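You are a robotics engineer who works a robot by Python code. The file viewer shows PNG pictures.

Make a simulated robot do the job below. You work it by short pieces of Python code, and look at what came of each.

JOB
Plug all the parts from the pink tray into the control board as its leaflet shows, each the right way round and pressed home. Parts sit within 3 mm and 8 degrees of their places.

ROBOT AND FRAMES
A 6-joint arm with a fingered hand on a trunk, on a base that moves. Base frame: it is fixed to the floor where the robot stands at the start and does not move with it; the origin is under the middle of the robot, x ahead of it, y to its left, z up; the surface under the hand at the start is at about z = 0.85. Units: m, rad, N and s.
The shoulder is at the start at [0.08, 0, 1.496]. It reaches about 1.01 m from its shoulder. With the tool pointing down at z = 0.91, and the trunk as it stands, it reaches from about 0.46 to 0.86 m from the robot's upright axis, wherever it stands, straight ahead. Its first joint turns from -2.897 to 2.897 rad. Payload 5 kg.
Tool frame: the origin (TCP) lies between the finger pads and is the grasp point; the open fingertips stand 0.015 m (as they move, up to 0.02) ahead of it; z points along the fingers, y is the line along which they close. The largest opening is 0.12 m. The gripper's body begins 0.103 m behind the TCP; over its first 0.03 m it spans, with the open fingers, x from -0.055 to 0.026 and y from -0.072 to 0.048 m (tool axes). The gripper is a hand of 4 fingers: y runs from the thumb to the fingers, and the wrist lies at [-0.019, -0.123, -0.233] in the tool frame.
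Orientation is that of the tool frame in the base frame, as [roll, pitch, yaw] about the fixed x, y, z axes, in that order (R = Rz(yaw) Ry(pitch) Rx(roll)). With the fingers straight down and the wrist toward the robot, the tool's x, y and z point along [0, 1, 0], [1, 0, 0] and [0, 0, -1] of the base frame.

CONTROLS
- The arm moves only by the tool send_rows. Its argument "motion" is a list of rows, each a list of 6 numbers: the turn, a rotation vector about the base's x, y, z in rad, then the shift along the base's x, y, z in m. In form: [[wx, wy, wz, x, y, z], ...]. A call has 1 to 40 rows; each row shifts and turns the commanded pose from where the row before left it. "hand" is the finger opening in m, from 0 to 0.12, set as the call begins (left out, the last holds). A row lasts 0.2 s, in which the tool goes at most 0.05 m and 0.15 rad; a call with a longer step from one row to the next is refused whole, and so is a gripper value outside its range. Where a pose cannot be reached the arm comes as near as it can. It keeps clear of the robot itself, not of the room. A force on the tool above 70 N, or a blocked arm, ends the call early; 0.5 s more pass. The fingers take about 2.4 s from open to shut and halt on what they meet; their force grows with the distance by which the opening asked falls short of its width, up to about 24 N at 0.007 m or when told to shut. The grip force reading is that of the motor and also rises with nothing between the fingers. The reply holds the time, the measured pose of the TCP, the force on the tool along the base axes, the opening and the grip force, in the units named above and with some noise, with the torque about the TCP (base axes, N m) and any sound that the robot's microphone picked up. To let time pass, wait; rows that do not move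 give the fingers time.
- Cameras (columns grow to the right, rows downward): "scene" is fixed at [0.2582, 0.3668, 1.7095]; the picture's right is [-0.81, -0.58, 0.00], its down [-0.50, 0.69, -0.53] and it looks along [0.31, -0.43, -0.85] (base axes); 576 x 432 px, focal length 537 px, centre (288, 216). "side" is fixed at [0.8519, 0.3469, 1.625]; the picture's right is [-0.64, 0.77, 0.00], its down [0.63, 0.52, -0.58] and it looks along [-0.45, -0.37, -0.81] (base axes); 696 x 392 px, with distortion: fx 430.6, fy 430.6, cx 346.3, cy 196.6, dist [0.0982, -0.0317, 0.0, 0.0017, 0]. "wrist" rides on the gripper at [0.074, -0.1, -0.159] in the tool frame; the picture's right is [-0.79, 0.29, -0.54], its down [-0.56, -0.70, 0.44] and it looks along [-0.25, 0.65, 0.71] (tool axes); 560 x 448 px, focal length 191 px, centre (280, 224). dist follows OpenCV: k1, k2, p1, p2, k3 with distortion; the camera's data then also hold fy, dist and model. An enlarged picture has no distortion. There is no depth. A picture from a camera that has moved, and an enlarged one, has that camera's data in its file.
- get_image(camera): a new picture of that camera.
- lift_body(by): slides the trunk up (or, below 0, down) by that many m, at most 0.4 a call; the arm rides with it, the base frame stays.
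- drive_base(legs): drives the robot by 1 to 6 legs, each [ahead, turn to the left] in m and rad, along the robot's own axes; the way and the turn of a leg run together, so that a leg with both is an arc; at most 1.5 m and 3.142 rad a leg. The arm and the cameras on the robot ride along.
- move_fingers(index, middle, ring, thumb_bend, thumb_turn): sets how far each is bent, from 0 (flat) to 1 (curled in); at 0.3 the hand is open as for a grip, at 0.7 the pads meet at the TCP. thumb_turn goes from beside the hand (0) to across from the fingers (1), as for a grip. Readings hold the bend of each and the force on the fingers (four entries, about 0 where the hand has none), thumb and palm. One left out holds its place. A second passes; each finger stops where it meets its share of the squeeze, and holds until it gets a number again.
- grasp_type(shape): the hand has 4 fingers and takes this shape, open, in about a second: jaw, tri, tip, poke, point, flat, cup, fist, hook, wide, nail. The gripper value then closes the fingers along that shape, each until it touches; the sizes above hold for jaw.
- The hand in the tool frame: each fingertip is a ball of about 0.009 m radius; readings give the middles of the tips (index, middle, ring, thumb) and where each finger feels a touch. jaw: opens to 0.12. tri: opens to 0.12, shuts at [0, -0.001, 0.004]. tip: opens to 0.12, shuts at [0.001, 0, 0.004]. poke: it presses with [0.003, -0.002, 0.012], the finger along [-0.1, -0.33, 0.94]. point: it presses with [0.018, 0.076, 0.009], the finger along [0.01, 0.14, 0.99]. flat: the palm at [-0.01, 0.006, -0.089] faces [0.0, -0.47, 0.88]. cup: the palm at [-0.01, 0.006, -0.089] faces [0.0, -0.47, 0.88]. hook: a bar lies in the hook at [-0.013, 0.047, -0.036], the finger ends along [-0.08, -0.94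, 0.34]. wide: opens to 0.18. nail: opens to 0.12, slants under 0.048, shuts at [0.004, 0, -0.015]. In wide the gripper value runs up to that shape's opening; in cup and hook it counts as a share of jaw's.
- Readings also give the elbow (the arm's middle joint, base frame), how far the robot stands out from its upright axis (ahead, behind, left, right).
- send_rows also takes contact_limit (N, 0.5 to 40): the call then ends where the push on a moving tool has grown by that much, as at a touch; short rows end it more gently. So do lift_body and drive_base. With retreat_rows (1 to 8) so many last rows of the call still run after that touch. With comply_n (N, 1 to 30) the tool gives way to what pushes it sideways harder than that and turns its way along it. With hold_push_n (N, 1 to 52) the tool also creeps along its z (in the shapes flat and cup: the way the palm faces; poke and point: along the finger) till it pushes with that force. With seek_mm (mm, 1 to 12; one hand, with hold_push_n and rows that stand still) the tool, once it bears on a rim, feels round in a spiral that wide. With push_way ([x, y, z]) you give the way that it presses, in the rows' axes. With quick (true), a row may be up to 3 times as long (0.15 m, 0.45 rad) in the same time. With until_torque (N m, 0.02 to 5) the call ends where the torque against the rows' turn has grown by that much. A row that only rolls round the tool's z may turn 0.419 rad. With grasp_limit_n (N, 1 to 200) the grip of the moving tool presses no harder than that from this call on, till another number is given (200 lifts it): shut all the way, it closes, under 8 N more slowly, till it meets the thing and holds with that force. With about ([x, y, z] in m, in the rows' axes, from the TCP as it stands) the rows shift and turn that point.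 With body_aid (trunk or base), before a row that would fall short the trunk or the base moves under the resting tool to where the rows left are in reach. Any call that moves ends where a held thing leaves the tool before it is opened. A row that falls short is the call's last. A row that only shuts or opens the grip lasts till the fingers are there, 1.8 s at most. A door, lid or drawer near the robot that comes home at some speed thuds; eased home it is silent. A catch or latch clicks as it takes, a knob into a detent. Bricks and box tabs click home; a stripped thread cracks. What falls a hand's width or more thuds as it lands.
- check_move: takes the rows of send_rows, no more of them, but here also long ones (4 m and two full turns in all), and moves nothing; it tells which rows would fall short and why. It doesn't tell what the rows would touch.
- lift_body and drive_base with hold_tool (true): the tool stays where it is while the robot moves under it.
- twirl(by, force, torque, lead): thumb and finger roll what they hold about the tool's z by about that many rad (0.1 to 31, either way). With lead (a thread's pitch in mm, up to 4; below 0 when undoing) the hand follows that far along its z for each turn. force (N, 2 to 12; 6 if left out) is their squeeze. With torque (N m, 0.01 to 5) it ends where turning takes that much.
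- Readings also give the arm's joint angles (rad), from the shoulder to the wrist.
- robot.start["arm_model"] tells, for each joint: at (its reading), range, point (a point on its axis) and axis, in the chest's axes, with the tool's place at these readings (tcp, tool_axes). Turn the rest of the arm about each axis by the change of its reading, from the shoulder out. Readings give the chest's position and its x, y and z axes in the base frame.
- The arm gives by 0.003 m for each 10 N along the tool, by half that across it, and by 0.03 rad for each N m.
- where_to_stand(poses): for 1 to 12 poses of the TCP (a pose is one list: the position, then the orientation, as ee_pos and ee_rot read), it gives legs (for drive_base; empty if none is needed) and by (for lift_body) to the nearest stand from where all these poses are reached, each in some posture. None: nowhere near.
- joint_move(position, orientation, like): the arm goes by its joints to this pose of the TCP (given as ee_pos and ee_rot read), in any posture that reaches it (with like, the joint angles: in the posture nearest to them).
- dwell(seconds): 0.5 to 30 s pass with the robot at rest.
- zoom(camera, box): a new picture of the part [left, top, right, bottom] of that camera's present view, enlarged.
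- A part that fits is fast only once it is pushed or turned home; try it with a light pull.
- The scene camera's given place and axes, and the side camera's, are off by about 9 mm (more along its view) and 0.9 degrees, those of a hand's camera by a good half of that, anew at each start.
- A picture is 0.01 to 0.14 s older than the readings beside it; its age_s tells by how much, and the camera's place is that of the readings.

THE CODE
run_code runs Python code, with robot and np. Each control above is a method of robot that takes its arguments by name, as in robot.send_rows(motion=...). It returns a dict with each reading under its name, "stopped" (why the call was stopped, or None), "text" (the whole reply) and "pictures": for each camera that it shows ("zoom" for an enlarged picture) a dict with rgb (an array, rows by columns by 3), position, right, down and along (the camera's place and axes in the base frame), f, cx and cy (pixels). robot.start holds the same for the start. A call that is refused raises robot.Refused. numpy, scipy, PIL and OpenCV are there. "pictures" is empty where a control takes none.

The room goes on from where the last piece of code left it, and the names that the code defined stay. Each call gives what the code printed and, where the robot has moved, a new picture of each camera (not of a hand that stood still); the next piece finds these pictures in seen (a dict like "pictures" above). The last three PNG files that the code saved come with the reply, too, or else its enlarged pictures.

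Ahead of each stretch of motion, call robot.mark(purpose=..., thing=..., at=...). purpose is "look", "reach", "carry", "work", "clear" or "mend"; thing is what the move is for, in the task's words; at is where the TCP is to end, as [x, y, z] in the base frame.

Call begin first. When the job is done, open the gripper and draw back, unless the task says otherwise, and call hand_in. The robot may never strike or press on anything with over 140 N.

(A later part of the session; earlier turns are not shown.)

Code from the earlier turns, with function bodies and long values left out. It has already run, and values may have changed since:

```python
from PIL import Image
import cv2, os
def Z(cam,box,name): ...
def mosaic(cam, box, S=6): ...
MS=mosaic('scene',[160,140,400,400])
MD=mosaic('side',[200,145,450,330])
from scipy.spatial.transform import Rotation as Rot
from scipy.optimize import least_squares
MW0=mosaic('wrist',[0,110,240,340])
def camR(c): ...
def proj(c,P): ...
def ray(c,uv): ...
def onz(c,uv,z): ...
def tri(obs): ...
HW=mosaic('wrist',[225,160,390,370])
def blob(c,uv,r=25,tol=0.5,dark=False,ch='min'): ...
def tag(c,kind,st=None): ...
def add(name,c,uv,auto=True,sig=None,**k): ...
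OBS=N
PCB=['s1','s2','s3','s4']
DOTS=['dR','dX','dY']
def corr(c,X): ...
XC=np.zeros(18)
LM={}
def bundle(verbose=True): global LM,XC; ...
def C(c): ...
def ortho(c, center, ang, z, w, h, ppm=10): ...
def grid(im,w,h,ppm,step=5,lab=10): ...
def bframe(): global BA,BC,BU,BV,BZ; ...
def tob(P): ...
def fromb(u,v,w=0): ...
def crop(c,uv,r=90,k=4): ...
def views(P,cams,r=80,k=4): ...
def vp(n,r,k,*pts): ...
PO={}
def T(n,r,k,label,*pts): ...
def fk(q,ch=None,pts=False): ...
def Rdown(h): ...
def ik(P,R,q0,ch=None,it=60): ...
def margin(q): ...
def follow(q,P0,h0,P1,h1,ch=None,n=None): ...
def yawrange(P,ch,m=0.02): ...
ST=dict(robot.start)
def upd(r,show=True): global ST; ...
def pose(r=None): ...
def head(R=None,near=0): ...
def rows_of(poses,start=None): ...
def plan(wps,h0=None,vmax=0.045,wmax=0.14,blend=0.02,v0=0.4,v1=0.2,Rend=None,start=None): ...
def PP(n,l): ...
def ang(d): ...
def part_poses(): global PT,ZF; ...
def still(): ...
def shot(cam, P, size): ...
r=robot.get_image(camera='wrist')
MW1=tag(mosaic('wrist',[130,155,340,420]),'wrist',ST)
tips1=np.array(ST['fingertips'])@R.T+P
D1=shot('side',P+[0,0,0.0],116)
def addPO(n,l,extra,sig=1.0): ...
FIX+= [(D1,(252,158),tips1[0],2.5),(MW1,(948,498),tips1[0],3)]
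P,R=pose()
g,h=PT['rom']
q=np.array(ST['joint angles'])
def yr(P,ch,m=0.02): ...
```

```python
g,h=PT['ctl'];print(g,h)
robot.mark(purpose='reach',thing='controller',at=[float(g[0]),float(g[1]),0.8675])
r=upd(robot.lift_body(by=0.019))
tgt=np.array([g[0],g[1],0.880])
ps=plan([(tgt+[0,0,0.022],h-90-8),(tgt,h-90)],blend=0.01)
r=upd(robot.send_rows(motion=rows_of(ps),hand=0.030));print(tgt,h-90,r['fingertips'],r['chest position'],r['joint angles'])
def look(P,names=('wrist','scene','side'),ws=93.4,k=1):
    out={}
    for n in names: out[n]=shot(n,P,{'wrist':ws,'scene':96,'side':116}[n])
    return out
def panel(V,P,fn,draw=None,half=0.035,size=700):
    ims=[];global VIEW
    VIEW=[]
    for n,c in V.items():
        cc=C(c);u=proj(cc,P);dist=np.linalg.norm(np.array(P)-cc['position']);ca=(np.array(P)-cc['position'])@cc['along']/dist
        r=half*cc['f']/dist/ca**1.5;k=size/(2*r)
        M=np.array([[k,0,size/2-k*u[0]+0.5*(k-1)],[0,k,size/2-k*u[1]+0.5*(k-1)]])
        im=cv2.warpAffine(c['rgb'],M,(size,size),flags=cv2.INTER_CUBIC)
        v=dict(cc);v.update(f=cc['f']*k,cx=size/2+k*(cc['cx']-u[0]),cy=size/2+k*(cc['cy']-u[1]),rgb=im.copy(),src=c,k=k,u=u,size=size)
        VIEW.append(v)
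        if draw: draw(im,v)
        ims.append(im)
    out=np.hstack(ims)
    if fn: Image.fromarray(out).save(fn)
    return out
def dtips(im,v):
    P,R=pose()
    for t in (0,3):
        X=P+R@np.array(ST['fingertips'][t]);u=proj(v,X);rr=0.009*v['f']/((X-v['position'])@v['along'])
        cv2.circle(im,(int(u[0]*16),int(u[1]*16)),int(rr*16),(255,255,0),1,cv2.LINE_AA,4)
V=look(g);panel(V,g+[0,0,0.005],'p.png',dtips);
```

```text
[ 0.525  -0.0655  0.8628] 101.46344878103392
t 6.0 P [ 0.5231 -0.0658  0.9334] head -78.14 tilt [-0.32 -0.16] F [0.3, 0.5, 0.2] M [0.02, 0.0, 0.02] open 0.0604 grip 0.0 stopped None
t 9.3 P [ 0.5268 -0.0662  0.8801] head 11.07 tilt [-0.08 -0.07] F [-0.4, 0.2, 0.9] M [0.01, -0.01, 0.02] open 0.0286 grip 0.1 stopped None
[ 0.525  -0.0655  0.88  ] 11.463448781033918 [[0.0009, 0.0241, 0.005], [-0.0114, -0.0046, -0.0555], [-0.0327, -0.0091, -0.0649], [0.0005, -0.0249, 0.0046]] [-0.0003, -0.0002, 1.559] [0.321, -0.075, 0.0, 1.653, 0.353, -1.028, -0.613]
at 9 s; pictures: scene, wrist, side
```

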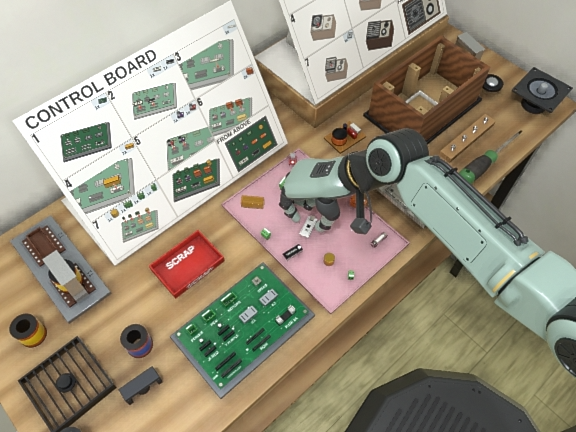

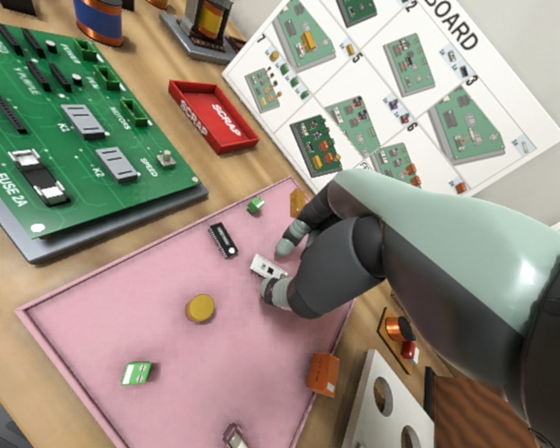

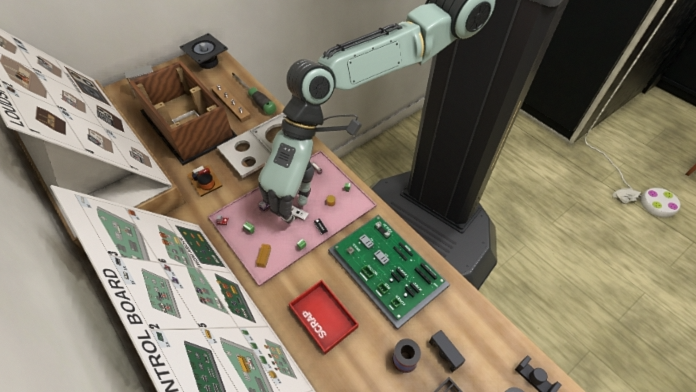

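View /workdir/runs/start0/p.png

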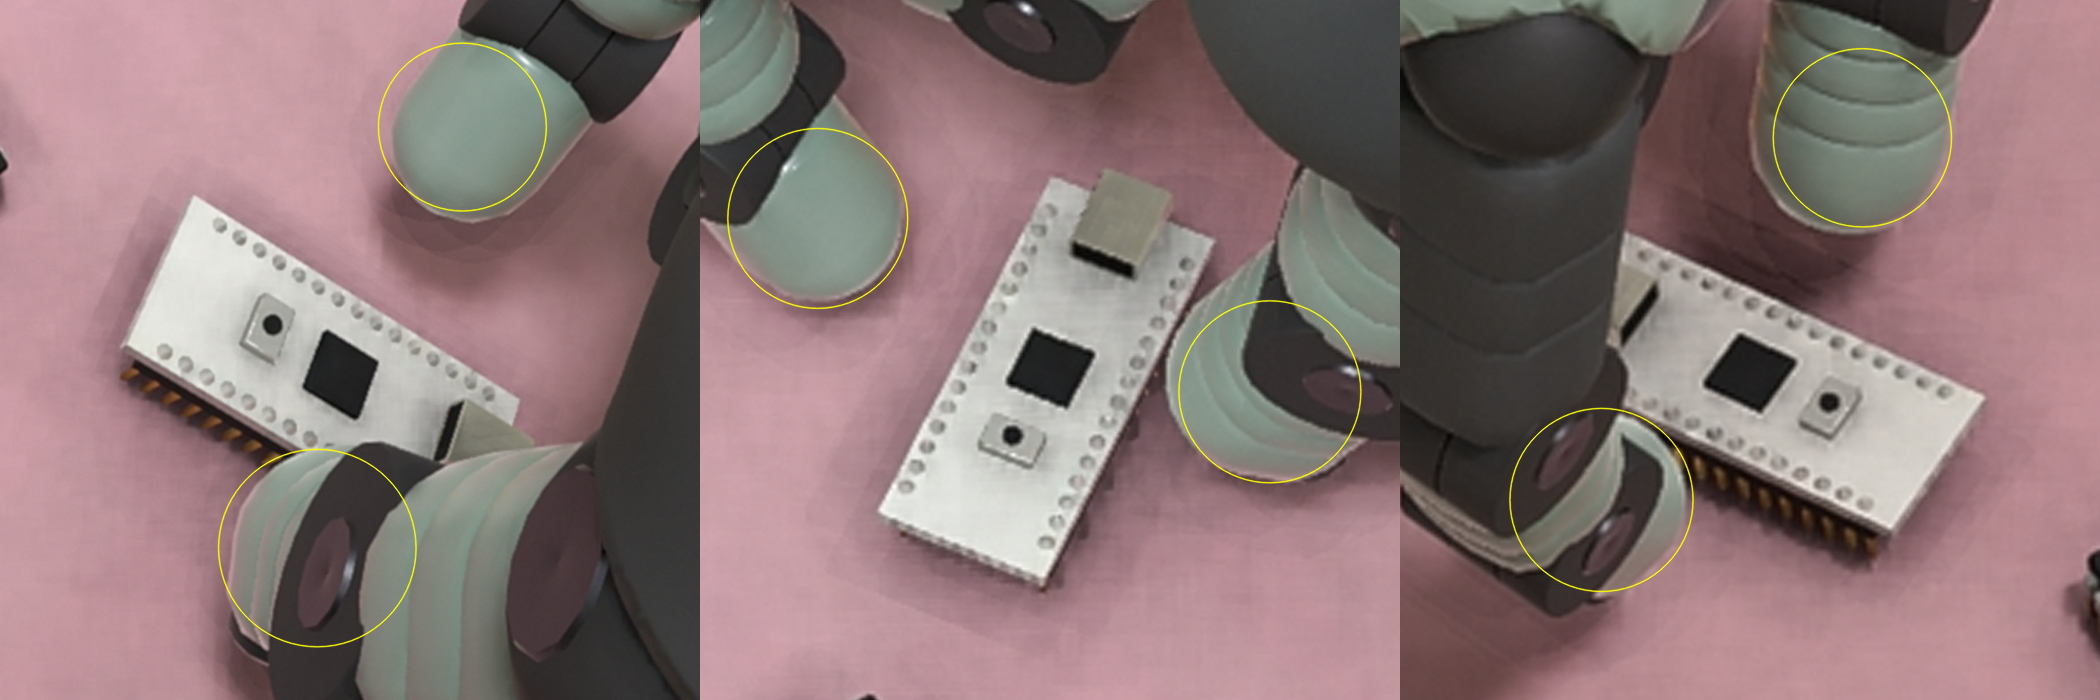

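```python
def autoadd(names,verbose=True):
    c0=tag(dict(robot.get_image(camera='wrist')['pictures']['wrist']),'wrist',ST)
    for n in names:
        u=proj(C(c0),LM[n])
        if not(10<u[0]<550 and 10<u[1]<438): continue
        c=shot('wrist',LM[n],93.4);u=proj(C(c),LM[n]);dark=n in('cchip','ctl_btn')
        dist=(LM[n]-c['position'])@c['along']
        try: v,a=blob(c,u,r=int(0.0065*c['f']/dist*(0.35 if n=='ctl_btn' else 1)),dark=dark)
        except Exception as e: print(n,'fail');continue
        e=np.linalg.norm(v-u)*dist/c['f']*1000
        if verbose: print(n,(v-u).round(1),'mm %.2f'%e,round(a))
        if e<1.5: OBS.append((n,c,v,0.7))
autoadd(['s1','s2','s4','capX','capY','dX','dY','dR','romdot','cchip','ctl_btn','rel2'])
bundle(False);bframe();part_poses();print(BC,np.degrees(BA),ZF,[tob(LM[n]) for n in PCB]);print(PT['ctl'])
```

```text
s1 [7.5 7.9] mm 1.87 687
s2 [15.9 12. ] mm 2.07 3026
s4 [-0.6 -9.8] mm 1.72 2108
capX [10.8  8.1] mm 2.01 979
capY [10.8  8.7] mm 2.05 990
dX [11.1  7.9] mm 1.95 485
dY [11.2  8.6] mm 2.00 485
romdot [6.2 7.2] mm 1.61 716
cchip [4.9 6.3] mm 1.45 1336
ctl_btn [1.7 2. ] mm 0.46 440
rel2 [4.3 5.8] mm 1.04 1523
XC [[ -1.1843   4.053    6.4995   2.1537  -4.508  -11.7265]
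 [ -5.8407   6.7576   2.1612  -2.2967  -3.9361   0.0314]
 [  4.4902  -0.9018   0.4164   0.3541  -1.4146   2.5006]] 
sd [[1.5648 2.1197 1.0831 2.1394 1.5873 1.136 ]
 [1.4975 1.8684 1.2082 1.7031 1.443  1.0479]
 [1.9265 1.2187 1.1302 0.4367 0.5507 0.4472]] cost 24.380790735177232
dposes [[-0.1192  0.1824  0.645  -0.0717  0.0683  0.0303]
 [-0.0964 -0.079  -0.7457 -0.1524 -0.0784  0.0002]
 [ 0.0239  0.0019  0.0207  0.0136  0.0959 -0.0287]]
fix [[1.7, -0.8], [0.4, -0.6], [1.1, -0.3], [0.1, -0.3], [0.1, -0.5], [-1.4, 0.1], [0.7, -0.9], [0.4, 2.2]]
[0.5039 0.1546 0.8716] -101.50979616748857 0.853382838414823 [array([90.0254, 55.0208,  0.8797]), array([ 90.0124, -55.0208,   0.8734]), array([-90.0125, -55.0274,   0.8898]), array([-90.0252,  55.0274,   0.8962])]
(array([ 0.5251, -0.066 ,  0.8628]), np.float64(101.48887751381854))
at 9 s; pictures: 126_zoom.png, 128_zoom.png, 130_zoom.png
```

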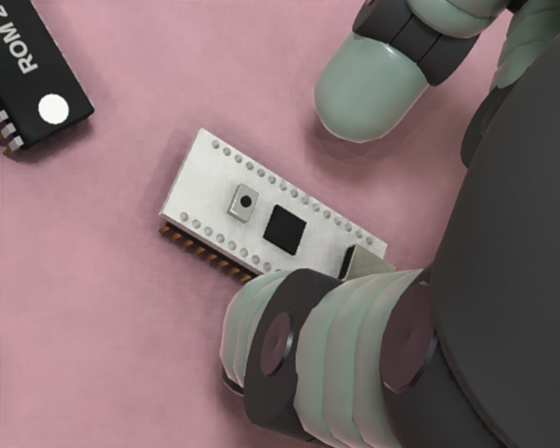

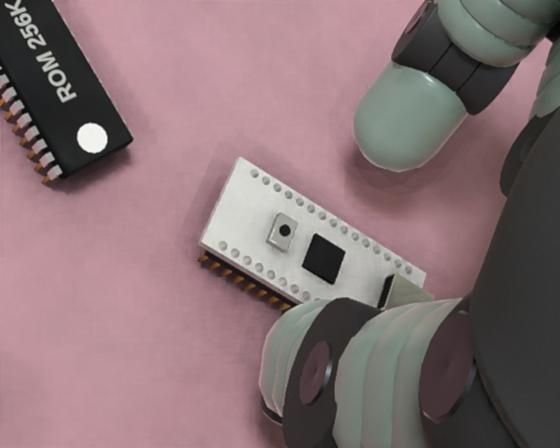

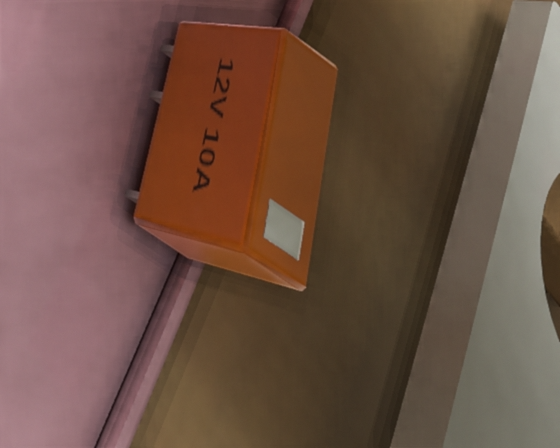

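```python
OBS=[o for o in OBS if not (o[0]=='ctl_btn' and o[1]['kind']=='wrist' and o[1] is not MW0 and o[1] is not MW1)]
autoadd(['s1','s2','capX','capY','dX','dY','romdot'])
bundle(True);bframe();part_poses();print(BC,np.degrees(BA),ZF,[tob(LM[n]) for n in PCB]);print(PT['ctl'])
Image.fromarray(np.zeros((8,8,3),np.uint8)).save('blank.png')
```

```text
s1 [5.2 4.6] mm 1.19 685
s2 [13.8  6. ] mm 1.57 3019
capX [9.4 5.7] mm 1.64 982
capY [9.1 6. ] mm 1.62 989
dX [9.9 5.3] mm 1.60 479
dY [9.6 5.6] mm 1.58 485
romdot [3.6 3.4] mm 0.85 716
XC [[ -1.235    3.7217   5.9602   1.6553  -4.7261 -11.1987]
 [ -6.243    6.0174   1.5086  -3.3283  -3.3275   0.1862]
 [  5.4915  -2.1035   0.7835  -0.0445  -2.059    2.4572]] 
sd [[1.4851 2.1035 1.0735 2.1196 1.5067 1.1579]
 [1.4922 1.8415 1.1967 1.677  1.4334 1.0633]
 [1.8984 1.1909 1.1278 0.4321 0.5447 0.4563]] cost 20.5166149033718
dposes [[-0.1682  0.161   0.4009 -0.1251 -0.0046 -0.0124]
 [-0.1511 -0.1669 -0.9345 -0.1683 -0.136  -0.1886]
 [-0.0553  0.0803  0.3313 -0.0023  0.2143  0.2093]]
capX [0.538  0.219  0.8785] [0.5239 0.438  0.67  ] [('sc', [-0.0, 0.0]), ('si', [-0.0, -0.0])]
capY [0.5304 0.1817 0.8785] [0.4809 0.4051 0.6685] [('sc', [0.0, -0.0]), ('si', [0.0, 0.0])]
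cchip [ 0.5256 -0.0667  0.8632] [0.2279 0.2318 0.5685] [('sc', [0.1, 0.0]), ('si', [-0.1, 0.2]), ('wr', [-0.1, 0.0]), ('wr', [0.1, -0.0]), ('wr', [0.1, -0.0])]
ctl_btn [ 0.5238 -0.0574  0.8649] [0.2454 0.2512 0.5908] [('sc', [0.1, -0.1]), ('si', [0.1, 0.1]), ('wr', [0.0, -0.0]), ('wr', [0.0, 0.0])]
dR [0.47   0.1854 0.8714] [0.5058 0.4192 0.6578] [('sc', [-0.1, -0.0]), ('si', [0.0, -0.1])]
dX [0.5186 0.2086 0.8714] [0.5132 0.4308 0.6583] [('sc', [0.0, 0.0]), ('si', [-0.0, 0.1])]
dY [0.511  0.1714 0.8715] [0.4714 0.3993 0.6569] [('sc', [0.1, 0.0]), ('si', [-0.0, 0.1])]
hole1 [ 0.4394 -0.2217  0.8721] [0.3843 0.4367 0.7409] [('sc', [-0.0, -0.1]), ('si', [0.0, 0.0]), ('wr', [-0.0, 0.0])]
hole2 [ 0.3601 -0.2054  0.8721] [0.3759 0.4707 0.7694] [('sc', [-0.5, -0.3]), ('wr', [-0.2, 0.5])]
hole3 [ 0.4232 -0.3011  0.8722] [0.4637 0.5338 0.8198] [('sc', [-0.2, 0.1]), ('wr', [0.1, 0.2])]
hole4 [ 0.344  -0.2848  0.8721] [0.452  0.5241 0.8138] [('si', [-0.4, 0.1]), ('wr', [-0.2, 0.1])]
p2_s1 [ 0.4106 -0.028   0.8732] [0.3516 0.3437 0.6312] [('sc', [-0.0, -0.0]), ('si', [0.1, -0.3]), ('wr', [-0.2, -0.0])]
p2_s2 [ 0.4063 -0.0306  0.8733] [0.3538 0.3473 0.631 ] [('sc', [0.1, -0.1]), ('si', [0.0, -0.2]), ('wr', [-0.3, 0.2])]
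p3_s1 [ 0.584  -0.0036  0.8734] [0.2721 0.272  0.6068] [('sc', [0.1, -0.1]), ('si', [0.5, 0.2]), ('wr', [-0.2, 0.1]), ('wr', [-0.1, -0.7])]
p3_s3 [ 0.5739 -0.0026  0.8734] [0.2716 0.2683 0.6062] [('sc', [-0.2, 0.2]), ('si', [-0.3, -0.2]), ('wr', [0.2, -0.1]), ('wr', [0.1, 0.3])]
p4_s1 [ 0.6169 -0.1246  0.8734] [0.2396 0.2706 0.5916] [('sc', [0.2, 0.2]), ('si', [0.2, -0.3]), ('wr', [0.3, -0.1]), ('wr', [-0.5, -0.1])]
p4_s4 [ 0.6158 -0.1094  0.8735] [0.2372 0.2698 0.5913] [('sc', [-0.2, 0.0]), ('si', [-0.2, 0.1]), ('wr', [0.2, -0.2]), ('wr', [0.5, 0.6])]
post1 [ 0.5564 -0.3928  0.9381] [0.455  0.3702 0.6812] [('sc', [0.1, 0.2]), ('wr', [0.1, -0.1])]
post2 [ 0.5402 -0.4722  0.9381] [0.4926 0.5215 0.6642] [('sc', [-0.0, 0.0]), ('si', [-0.0, -0.0])]
post3 [ 0.4608 -0.456   0.938 ] [0.4793 0.5207 0.6634] [('sc', [0.0, -0.1]), ('si', [0.1, 0.0])]
post4 [ 0.4771 -0.3765  0.938 ] [0.3585 0.3147 0.6064] [('wr', [-0.0, 0.0]), ('wr', [0.0, -0.0]), ('sc', [-0.1, -0.0]), ('si', [-0.0, -0.0])]
pur [ 0.5512 -0.134   0.8644] [0.2142 0.2269 0.5584] [('sc', [0.0, -0.2]), ('si', [-0.1, -0.3]), ('wr', [0.1, 0.1]), ('wr', [-0.4, 0.4])]
red [ 0.6367 -0.1693  0.8643] [0.2438 0.2607 0.5653] [('sc', [-0.0, -0.1]), ('si', [0.0, 0.4]), ('wr', [-0.1, -0.2]), ('wr', [0.5, -0.1])]
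rel1 [ 0.5339 -0.1209  0.8837] [0.22   0.2276 0.5466] [('sc', [-0.1, 0.1]), ('si', [-0.0, 0.0]), ('wr', [0.0, 0.1])]
rel2 [ 0.4677 -0.1611  0.8837] [0.231  0.2458 0.5446] [('sc', [-0.0, 0.0]), ('si', [-0.0, 0.1]), ('wr', [-0.1, 0.0]), ('wr', [0.3, -0.0])]
romdot [ 0.5141 -0.0213  0.8615] [0.2514 0.2471 0.583 ] [('sc', [-0.0, -0.0]), ('si', [-0.0, 0.0]), ('wr', [0.0, 0.1]), ('wr', [0.1, 0.0]), ('wr', [-0.0, -0.2])]
s1 [0.5403 0.0552 0.8723] [0.3153 0.2909 0.6049] [('sc', [-0.1, -0.0]), ('si', [-0.0, -0.1]), ('wr', [0.1, -0.6]), ('wr', [-0.5, -0.3])]
s2 [0.4325 0.0772 0.8723] [0.4076 0.3579 0.6164] [('sc', [0.0, -0.1]), ('si', [0.1, 0.0])]
s3 [0.4685 0.2536 0.8723] [0.5894 0.4809 0.6223] [('sc', [0.0, 0.0]), ('si', [-0.0, 0.0])]
s4 [0.5764 0.2315 0.8723] [0.5295 0.454  0.621 ] [('sc', [-0.0, 0.1]), ('si', [-0.2, -0.0])]
fix [[1.8, -0.8], [0.5, -0.6], [1.2, -0.4], [0.1, -0.4], [0.2, -0.1], [-1.3, 0.6], [1.1, -1.1], [0.7, 2.8]]
[0.5044 0.1544 0.8714] -101.54994282368607 0.853309044788565 [array([90.0082, 55.0293,  0.8915]), array([ 89.9948, -55.0293,   0.8887]), array([-89.997 , -55.0224,   0.8957]), array([-90.006 ,  55.0224,   0.9007])]
(array([ 0.5255, -0.0662,  0.8628]), np.float64(101.44901689328161))
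at 9 s; pictures: blank.png
```

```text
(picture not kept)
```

```python
for c in (MW0,MW1,V['wrist']):
    P,R=c['ee'];print(R.T@(c['position']-P)*1000,(R.T@camR(c).T).T.ravel())
import inspect
def autoadd(names,verbose=True,tol=1.5):
    c0=tag(dict(robot.get_image(camera='wrist')['pictures']['wrist']),'wrist',ST)
    for n in names:
        u=proj(C(c0),LM[n])
        if not(10<u[0]<550 and 10<u[1]<438): continue
        c=shot('wrist',LM[n],93.4);u=proj(C(c),LM[n]);dark=n in('cchip',)
        dist=(LM[n]-c['position'])@c['along']
        try: v,a=blob(c,u,r=int(0.0075*c['f']/dist),dark=dark)
        except Exception as e: print(n,'fail');continue
        e=np.linalg.norm(v-u)*dist/c['f']*1000
        if verbose: print(n,(v-u).round(1),'mm %.2f'%e,round(a))
        if e<tol: OBS.append((n,c,v,0.7))
autoadd(['s2','capX','capY','dX','dY'],tol=3)
PPR=np.array([0.002]*3+[0.0004]*3)
def bundle(verbose=False):
    global XC,LM
    cnt={}
    for o in OBS: cnt[o[0]]=cnt.get(o[0],0)+1
    names=sorted(n for n in cnt if cnt[n]>1)
    obs=[o for o in OBS if o[0] in names]
    P0=np.array([LM[n] if n in LM else tri([(corr(o[1],XC),o[2]) for o in obs if o[0]==n])[0] for n in names])
    idx={n:i for i,n in enumerate(names)}
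    cams={}
    for o in obs: cams[id(o[1])]=o[1]
    for f in FIX: cams[id(f[0])]=f[0]
    poses={}
    for c in cams.values():
        if c['kind']=='wrist': poses.setdefault(tuple(np.round(c['ee'][0],4)),[]).append(c)
    pk=list(poses)
    prior=np.array([0.009]*3+[0.005,0.005,0.009]+[0.009]*3+[0.005,0.005,0.009]+[0.005]*3+[0.003,0.003,0.005])
    nP=len(names)*3
    def res(x,detail=False):
        X=x[:18];P=x[18:18+nP].reshape(-1,3);D=x[18+nP:].reshape(-1,6)
        for k,dp in zip(pk,D):
            for c in poses[k]: c['dpose']=dp.copy()
        cc={k:corr(c,X) for k,c in cams.items()}
        r=[(proj(cc[id(c)],P[idx[n]])-u)/s for n,c,u,s in obs]
        r2=[(proj(cc[id(c)],p)-np.array(u))/(s*1.5) for c,u,p,s in FIX]
        if detail: return r,r2
        ex=[]
        for grp in (PCB,DOTS,['capX','capY'],['red','pur'],['rel1','rel2'],['post1','post2','post3','post4'],['hole1','hole2','hole3','hole4']):
            zs=np.array([P[idx[n],2] for n in grp if n in idx]); ex+=list((zs-zs.mean())/(0.0001 if grp[0][0] in 'sdcr' else 0.0005))
        ex.append((np.linalg.norm(P[idx['s1']]-P[idx['s3']])+np.linalg.norm(P[idx['s2']]-P[idx['s4']])-2*np.hypot(0.18,0.11))/0.0002)
        return np.concatenate([np.ravel(r),np.ravel(r2),X/prior,ex,np.ravel(D/PPR)])
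    x0=np.r_[XC,P0.ravel(),np.zeros(6*len(pk))]
    sol=least_squares(res,x0,x_scale=1e-3,loss='soft_l1',f_scale=2,max_nfev=25)
    res(sol.x)
    XC=sol.x[:18];LM={n:sol.x[18+3*i:21+3*i] for n,i in idx.items()}
    r,r2=res(sol.x,True)
    print('XC',XC.reshape(3,6)*1000,'cost',sol.cost)
    print('dposes',sol.x[18+nP:].reshape(-1,6)*1000)
    print('big',[(o[0],o[1]['kind'],np.round(q*o[3],1).tolist()) for o,q in zip(obs,r) if np.linalg.norm(q*o[3])>0.7])
    print('fix',np.round(r2,1).tolist())
    bframe();part_poses();print('board',BC,np.degrees(BA),'floor',ZF)
bundle();print(PT['ctl'])
Image.fromarray(np.zeros((8,8,3),np.uint8)).save('blank.png')
```

```text
[  72.9797  -99.252  -158.5683] [-0.7882  0.2888 -0.5435 -0.5612 -0.6998  0.4421 -0.2526  0.6533  0.7137]
[  75.5627 -100.6359 -159.3661] [-0.7886  0.2878 -0.5433 -0.5606 -0.6998  0.4428 -0.2527  0.6538  0.7133]
[  71.6741  -99.7112 -158.7131] [-0.7897  0.2884 -0.5415 -0.56   -0.6993  0.4442 -0.2505  0.654   0.7137]
s2 [4.9 2.3] mm 0.56 3018
capX [3.7 2. ] mm 0.63 982
capY [3.4 2.2] mm 0.61 987
dX [3.8 1.7] mm 0.59 479
dY [3.6 1.9] mm 0.58 483
XC [[ -1.4664   2.7973   6.0563   0.8461  -4.3554 -10.9433]
 [ -6.6877   6.3676   1.1532  -2.9258  -2.891    0.5178]
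 [  5.4009  -2.2652   0.7446  -0.1507  -1.9091   2.4356]] cost 12.786420250186309
dposes [[-0.3752  0.3785  0.3839 -0.1581  0.0623  0.0458]
 [-0.3907 -0.6333 -1.4782 -0.3186 -0.2445 -0.2984]
 [-0.9148  0.5251  0.429  -0.037   0.3093  0.2495]]
big [('p4_s1', 'wrist', [-0.7, -0.2])]
fix [[1.2, -0.6], [0.4, -0.5], [0.7, -0.2], [-0.0, -0.2], [0.2, -0.2], [-0.8, 0.3], [0.6, -0.7], [0.4, 1.6]]
board [0.5044 0.1544 0.8713] -101.56697379000727 floor 0.8531770879423455
(array([ 0.5253, -0.0662,  0.8627]), np.float64(101.43158330387065))
at 9 s; pictures: blank.png
```

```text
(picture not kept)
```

```python
for i in range(4):
    c=robot.get_image(camera='wrist')['pictures']['wrist'];print(c['position'],c['along'],c['age_s'])
print('move reply',ST['pictures']['wrist']['position'],ST['pictures']['wrist']['along']); print('seen',seen['wrist']['position'])
print([o[1]['position'] for o in OBS if o[1]['kind']=='wrist'][-8:])
P,R=pose();print(P,P+R@np.array([0.074,-0.1,-0.159]))
print('fk',fk(np.array(ST['joint angles']),np.array(ST['chest position']))[0])
r=robot.check_move(motion=[[0,0,0,0,0,0]]);print(r['text'],R@np.array(ST['fingertips'][0])+P,R@np.array(ST['fingertips'][3])+P)
print(ST['text'])
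```

```text
[ 0.4154 -0.0148  1.0389] [ 0.689  -0.1212 -0.7145] 0.042
[ 0.4154 -0.0148  1.0389] [ 0.689  -0.1212 -0.7145] 0.042
[ 0.4154 -0.0148  1.0389] [ 0.689  -0.1212 -0.7145] 0.042
[ 0.4154 -0.0148  1.0389] [ 0.689  -0.1212 -0.7145] 0.042
Traceback (most recent call last):
  File "code23", line 4, in <module>
    print('move reply',ST['pictures']['wrist']['position'],ST['pictures']['wrist']['along']); print('seen',seen['wrist']['position'])
                       ~~~~~~~~~~~~~~^^^^^^^^^
KeyError: 'wrist'
at 9 s; pictures: none, as the robot has not moved
```

```python
print([o[1]['position'] for o in OBS if o[1]['kind']=='wrist'][-8:])
P,R=pose();print(P,P+R@np.array([0.074,-0.1,-0.159]))
print('fk',fk(np.array(ST['joint angles']),np.array(ST['chest position']))[0])
r=robot.check_move(motion=[[0,0,0,0,0,0]]);print(r['text'],R@np.array(ST['fingertips'][0])+P,R@np.array(ST['fingertips'][3])+P)
print(ST['text'])
print(robot.start['pictures']['wrist']['position'],MW0['position'],HW['position'])
```

```text
[array([ 0.4154, -0.0148,  1.0389]), array([ 0.4154, -0.0148,  1.0389]), array([ 0.4154, -0.0148,  1.0389]), array([ 0.4154, -0.0148,  1.0389]), array([ 0.4154, -0.0148,  1.0389]), array([ 0.4154, -0.0148,  1.0389]), array([ 0.4154, -0.0148,  1.0389]), array([ 0.4154, -0.0148,  1.0389])]
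[ 0.5268 -0.0662  0.8801] [ 0.4147 -0.0126  1.0392]
fk [ 0.5265 -0.0672  0.8807]
every row is in reach
fingertips at the last pose, as now bent (base frame): [[0.55, -0.061, 0.876], [0.525, -0.08, 0.936], [0.524, -0.101, 0.946], [0.502, -0.072, 0.877]] [ 0.5503 -0.0607  0.8751] [ 0.5023 -0.0705  0.8755]
clock: 9.3
ee_pos: [0.5268, -0.0662, 0.8801]
ee_rot: [-3.14, 0.001, 1.764]
contact_force: [-0.4, 0.2, 0.9]
moment: [0.01, -0.01, 0.02]
opening: 0.0286
grip_force: 0.1
shape: tip
bend: [0.59, 0.93, 0.95, 0.61, 1.0]
finger forces: [0.0, 0.1, 0.0, 0.0, 0.1, 0.0]
fingertips: [[0.0009, 0.0241, 0.005], [-0.0114, -0.0046, -0.0555], [-0.0327, -0.0091, -0.0649], [0.0005, -0.0249, 0.0046]]
joint angles: [0.321, -0.075, 0.0, 1.653, 0.353, -1.028, -0.613]
elbow: [0.0886, -0.0017, 1.1468]
joints allow a turn about the tool's z of: [3.142, -2.618]
trunk travel left (down, up): [-0.839, 0.001]
robot x, y, heading: [-0.0022, -0.0012, 0.001]
stands out: [0.582, 0.296, 0.338, 0.338]
chest position: [-0.0003, -0.0002, 1.559]
chest axes: [[1.0, 0.0, 0.0], [0.0, 1.0, 0.0], [0.0, 0.0, 1.0]]
[ 0.3795 -0.2814  1.2377] [ 0.3795 -0.2814  1.2377] [ 0.3795 -0.2814  1.2377]
at 9 s; pictures: scene, wrist, side
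```

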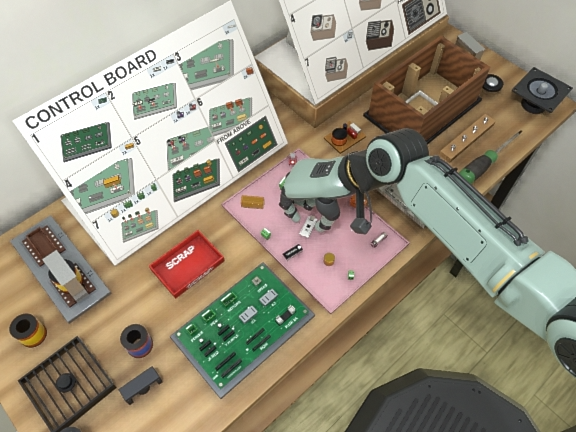

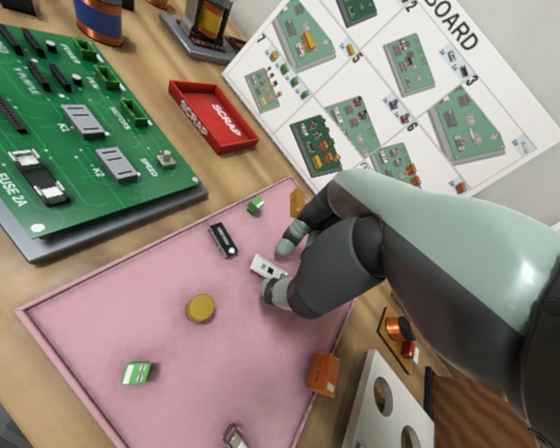

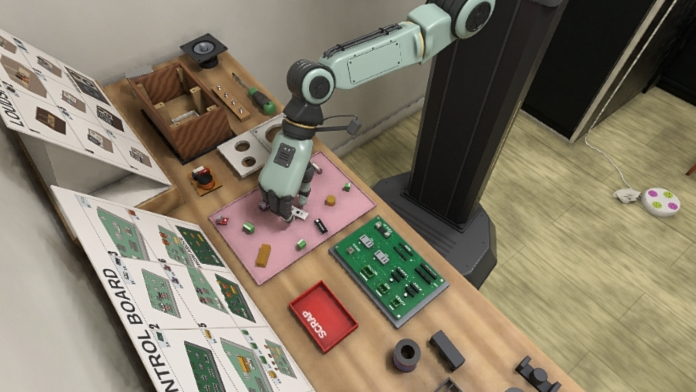

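```python
MR=Rot.from_matrix([c['ee'][1].T@camR(c).T for c in (MW0,MW1,V['wrist'])]).mean().as_matrix()  # cam axes in tool
MP=np.array([0.0738,-0.0999,-0.1590])
def campose(c):
    U,_,Vt=np.linalg.svd(camR(c).T);R=U@Vt@MR.T
    return np.array(c['position'])-R@MP,R
def sync():
    global CUR
    CUR=campose(robot.get_image(camera='wrist')['pictures']['wrist']);return CUR
def pose(r=None): return CUR[0].copy(),CUR[1].copy()
def upd(r,show=True):
    global ST
    ST=r;P,R=sync()
    if show:
        extra=[l for l in r['text'].split('\n') if not l.startswith(('clock','ee_','contact_force','moment','opening','grip_force','shape','bend','finger forces','fingertips','joint','elbow','trunk','robot x','stands','chest'))]
        print('t',r['clock'],'P',P,'ee-P',((np.array(r['ee_pos'])-P)*1000).round(1),'head %.2f'%head(R),'tilt',np.degrees(R[:2,2]).round(2),'F',r['contact_force'],'M',r['moment'],'open',r['opening'],'grip',r['grip_force'],'ff',r['finger forces'],'stopped',r['stopped'],extra)
    return r
sync();print(CUR[0],head())
g,h=PT['ctl']
tgt=np.array([g[0],g[1],ZF+0.0098+0.0048])
P,R=pose()
ps=[(np.r_[tgt[:2],0.876],Rdown(h-90)),(np.r_[tgt[:2],0.8715],Rdown(h-90)),(np.r_[tgt[:2],0.8692],Rdown(h-90)),(tgt,Rdown(h-90))]
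r=upd(robot.send_rows(motion=rows_of(ps),contact_limit=3));print(tgt,r['fingertips'])
V=look(g);panel(V,g+[0,0,0.0],'p.png',dtips);
```

```text
[ 0.5274 -0.0679  0.8797] 11.086110046189548
t 10.7 P [ 0.5248 -0.0657  0.8682] ee-P [0.  0.8 1.6] head 11.51 tilt [-0.09  0.  ] F [1.8, -0.8, 1.5] M [0.02, -0.05, -0.04] open 0.0287 grip 0.0 ff [1.5, 0.0, 0.0, 0.0, 0.0, 0.0] stopped None ['touch: [[0.0058, 0.0262, 0.0157], -, -, -]']
[ 0.5253 -0.0662  0.8678] [[0.0009, 0.0241, 0.005], [-0.0114, -0.0046, -0.0555], [-0.0327, -0.0091, -0.0649], [0.0005, -0.0249, 0.0046]]
at 11 s; pictures: scene, wrist, side
```

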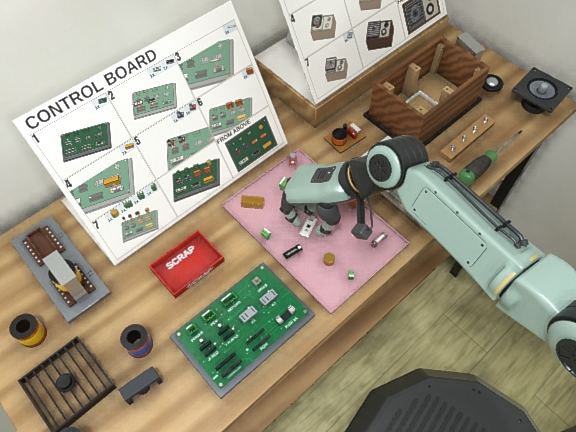

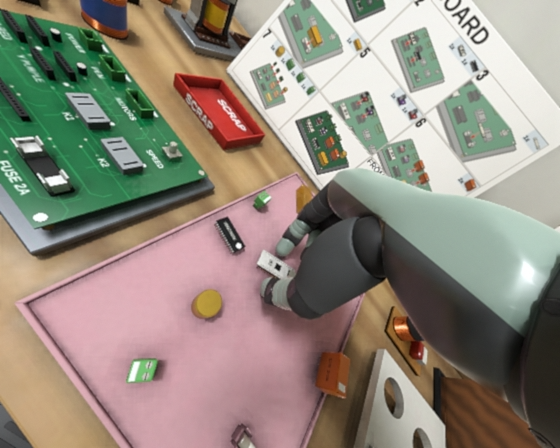

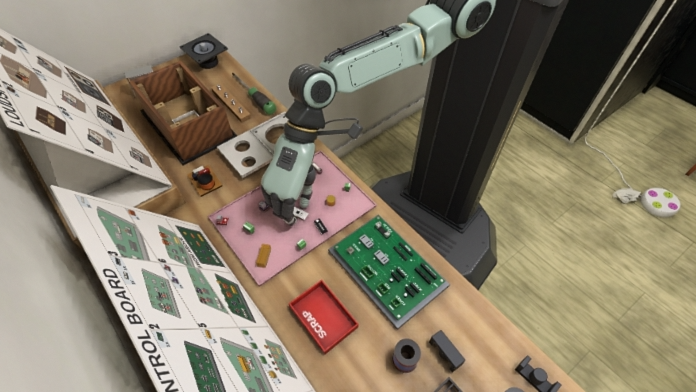

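View /workdir/runs/start0/p.png

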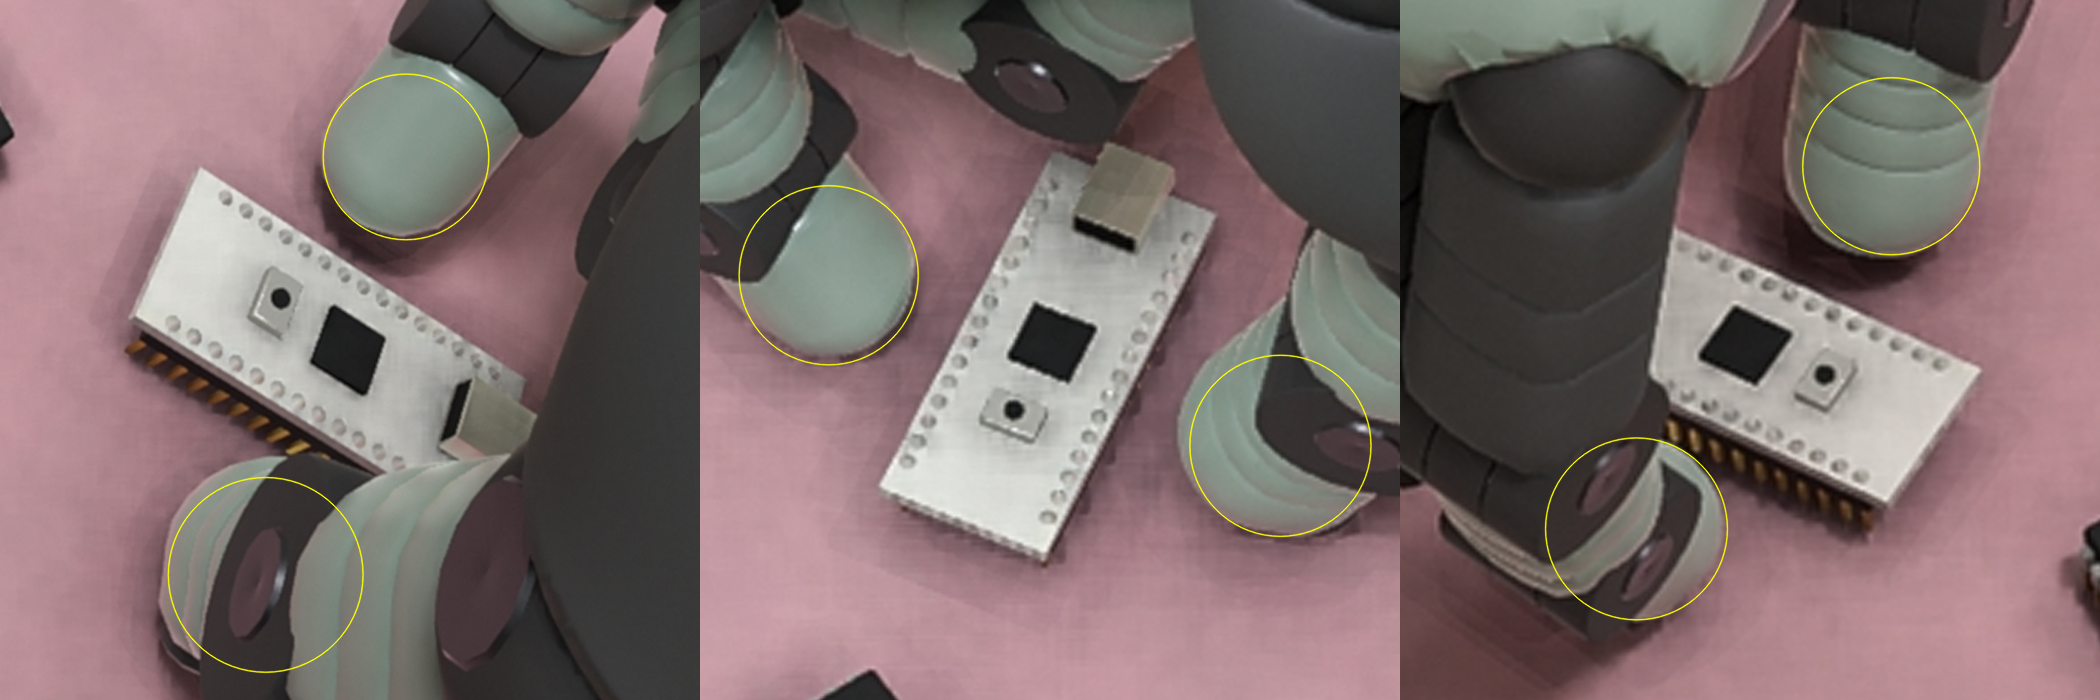

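```python
r=upd(robot.send_rows(motion=[[0,0,0,0.0004,-0.0002,0.0005],[0]*6,[0]*6],hand=0.0,grasp_limit_n=14));print(r['fingertips'])
V=look(g);panel(V,g+[0,0,0.0],'p.png',dtips);
```

```text
t 12.6 P [ 0.5263 -0.0648  0.8698] ee-P [ 0.2 -1.4 -0.1] head 11.54 tilt [-0.16  0.08] F [-0.1, 0.7, 3.4] M [-0.03, -0.01, 0.02] open 0.0108 grip 14.3 ff [13.2, 0.0, 0.0, 0.1, 12.0, 0.0] stopped None ['mean force: [0.78, 0.15, 3.39]', 'touch: [[0.0023, 0.0092, 0.007], -, -, [0.0, -0.0087, 0.0077]]']
[[0.0019, 0.0155, 0.0041], [-0.0111, -0.0043, -0.0657], [-0.0332, -0.0072, -0.0747], [0.0001, -0.0146, 0.0035]]
at 13 s; pictures: scene, wrist, side
```

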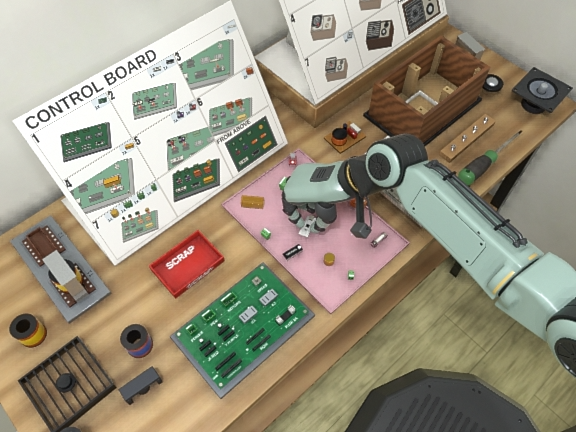

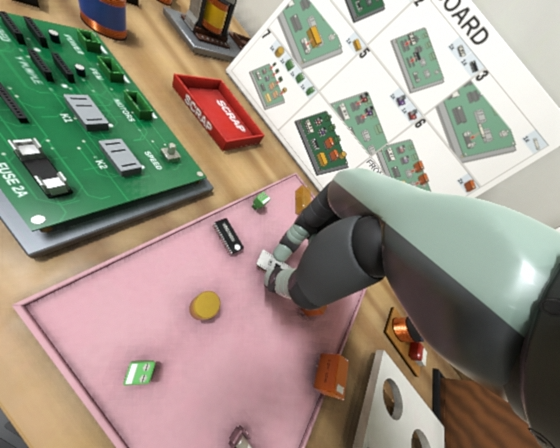

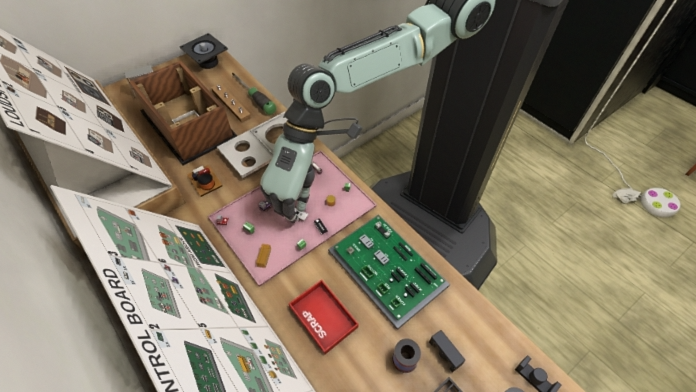

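View /workdir/runs/start0/p.png

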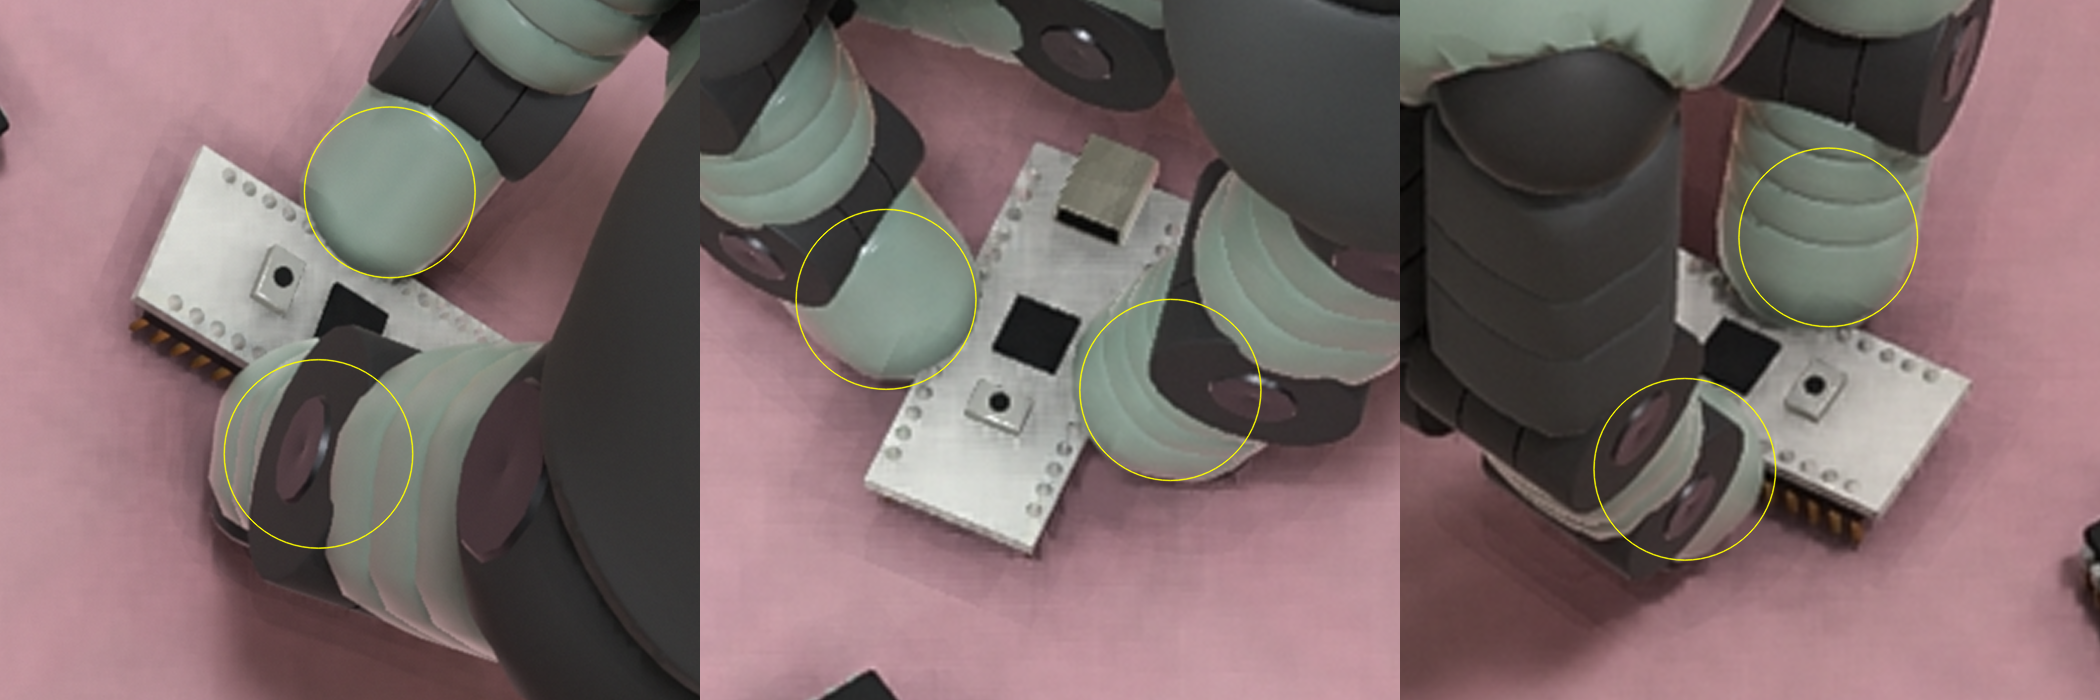

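```python
SOCK=dict(ctl=(-62,-40),rom=(0,-40),fuse=(60,-40),cover=(60,-40),red=(-70,3),pur=(-32,3),rel1=(15,3),rel2=(60,3),p2=(-70,44),p3=(-35,44),p4=(8,44),knob=(64,40))
robot.mark(purpose='carry',thing='controller',at=fromb(-62,-40,19).tolist())
r=upd(robot.send_rows(motion=[[0,0,0,0,0,0.004],[0,0,0,0,0,0.008],[0,0,0,0,0,0.008]]));print(r['fingertips'])
P,R=pose();X=P+R@[0,0,0.007]
V=look(X);panel(V,X,'p.png',dtips);
```

```text
t 13.7 P [ 0.5244 -0.0662  0.8878] ee-P [-0.4  0.8  0.7] head 11.64 tilt [-0.14  0.06] F [1.0, 1.0, 0.5] M [-0.03, 0.0, -0.03] open 0.0069 grip 14.2 ff [9.8, 0.0, 0.0, 0.1, 12.3, 0.0] stopped None ['touch: [[0.0024, 0.0029, 0.0064], -, -, [-0.0019, -0.0109, 0.0124]]']
[[0.0029, 0.0088, 0.0039], [-0.0109, -0.0035, -0.068], [-0.0328, -0.0048, -0.077], [-0.001, -0.0106, 0.0015]]
at 14 s; pictures: scene, wrist, side
```

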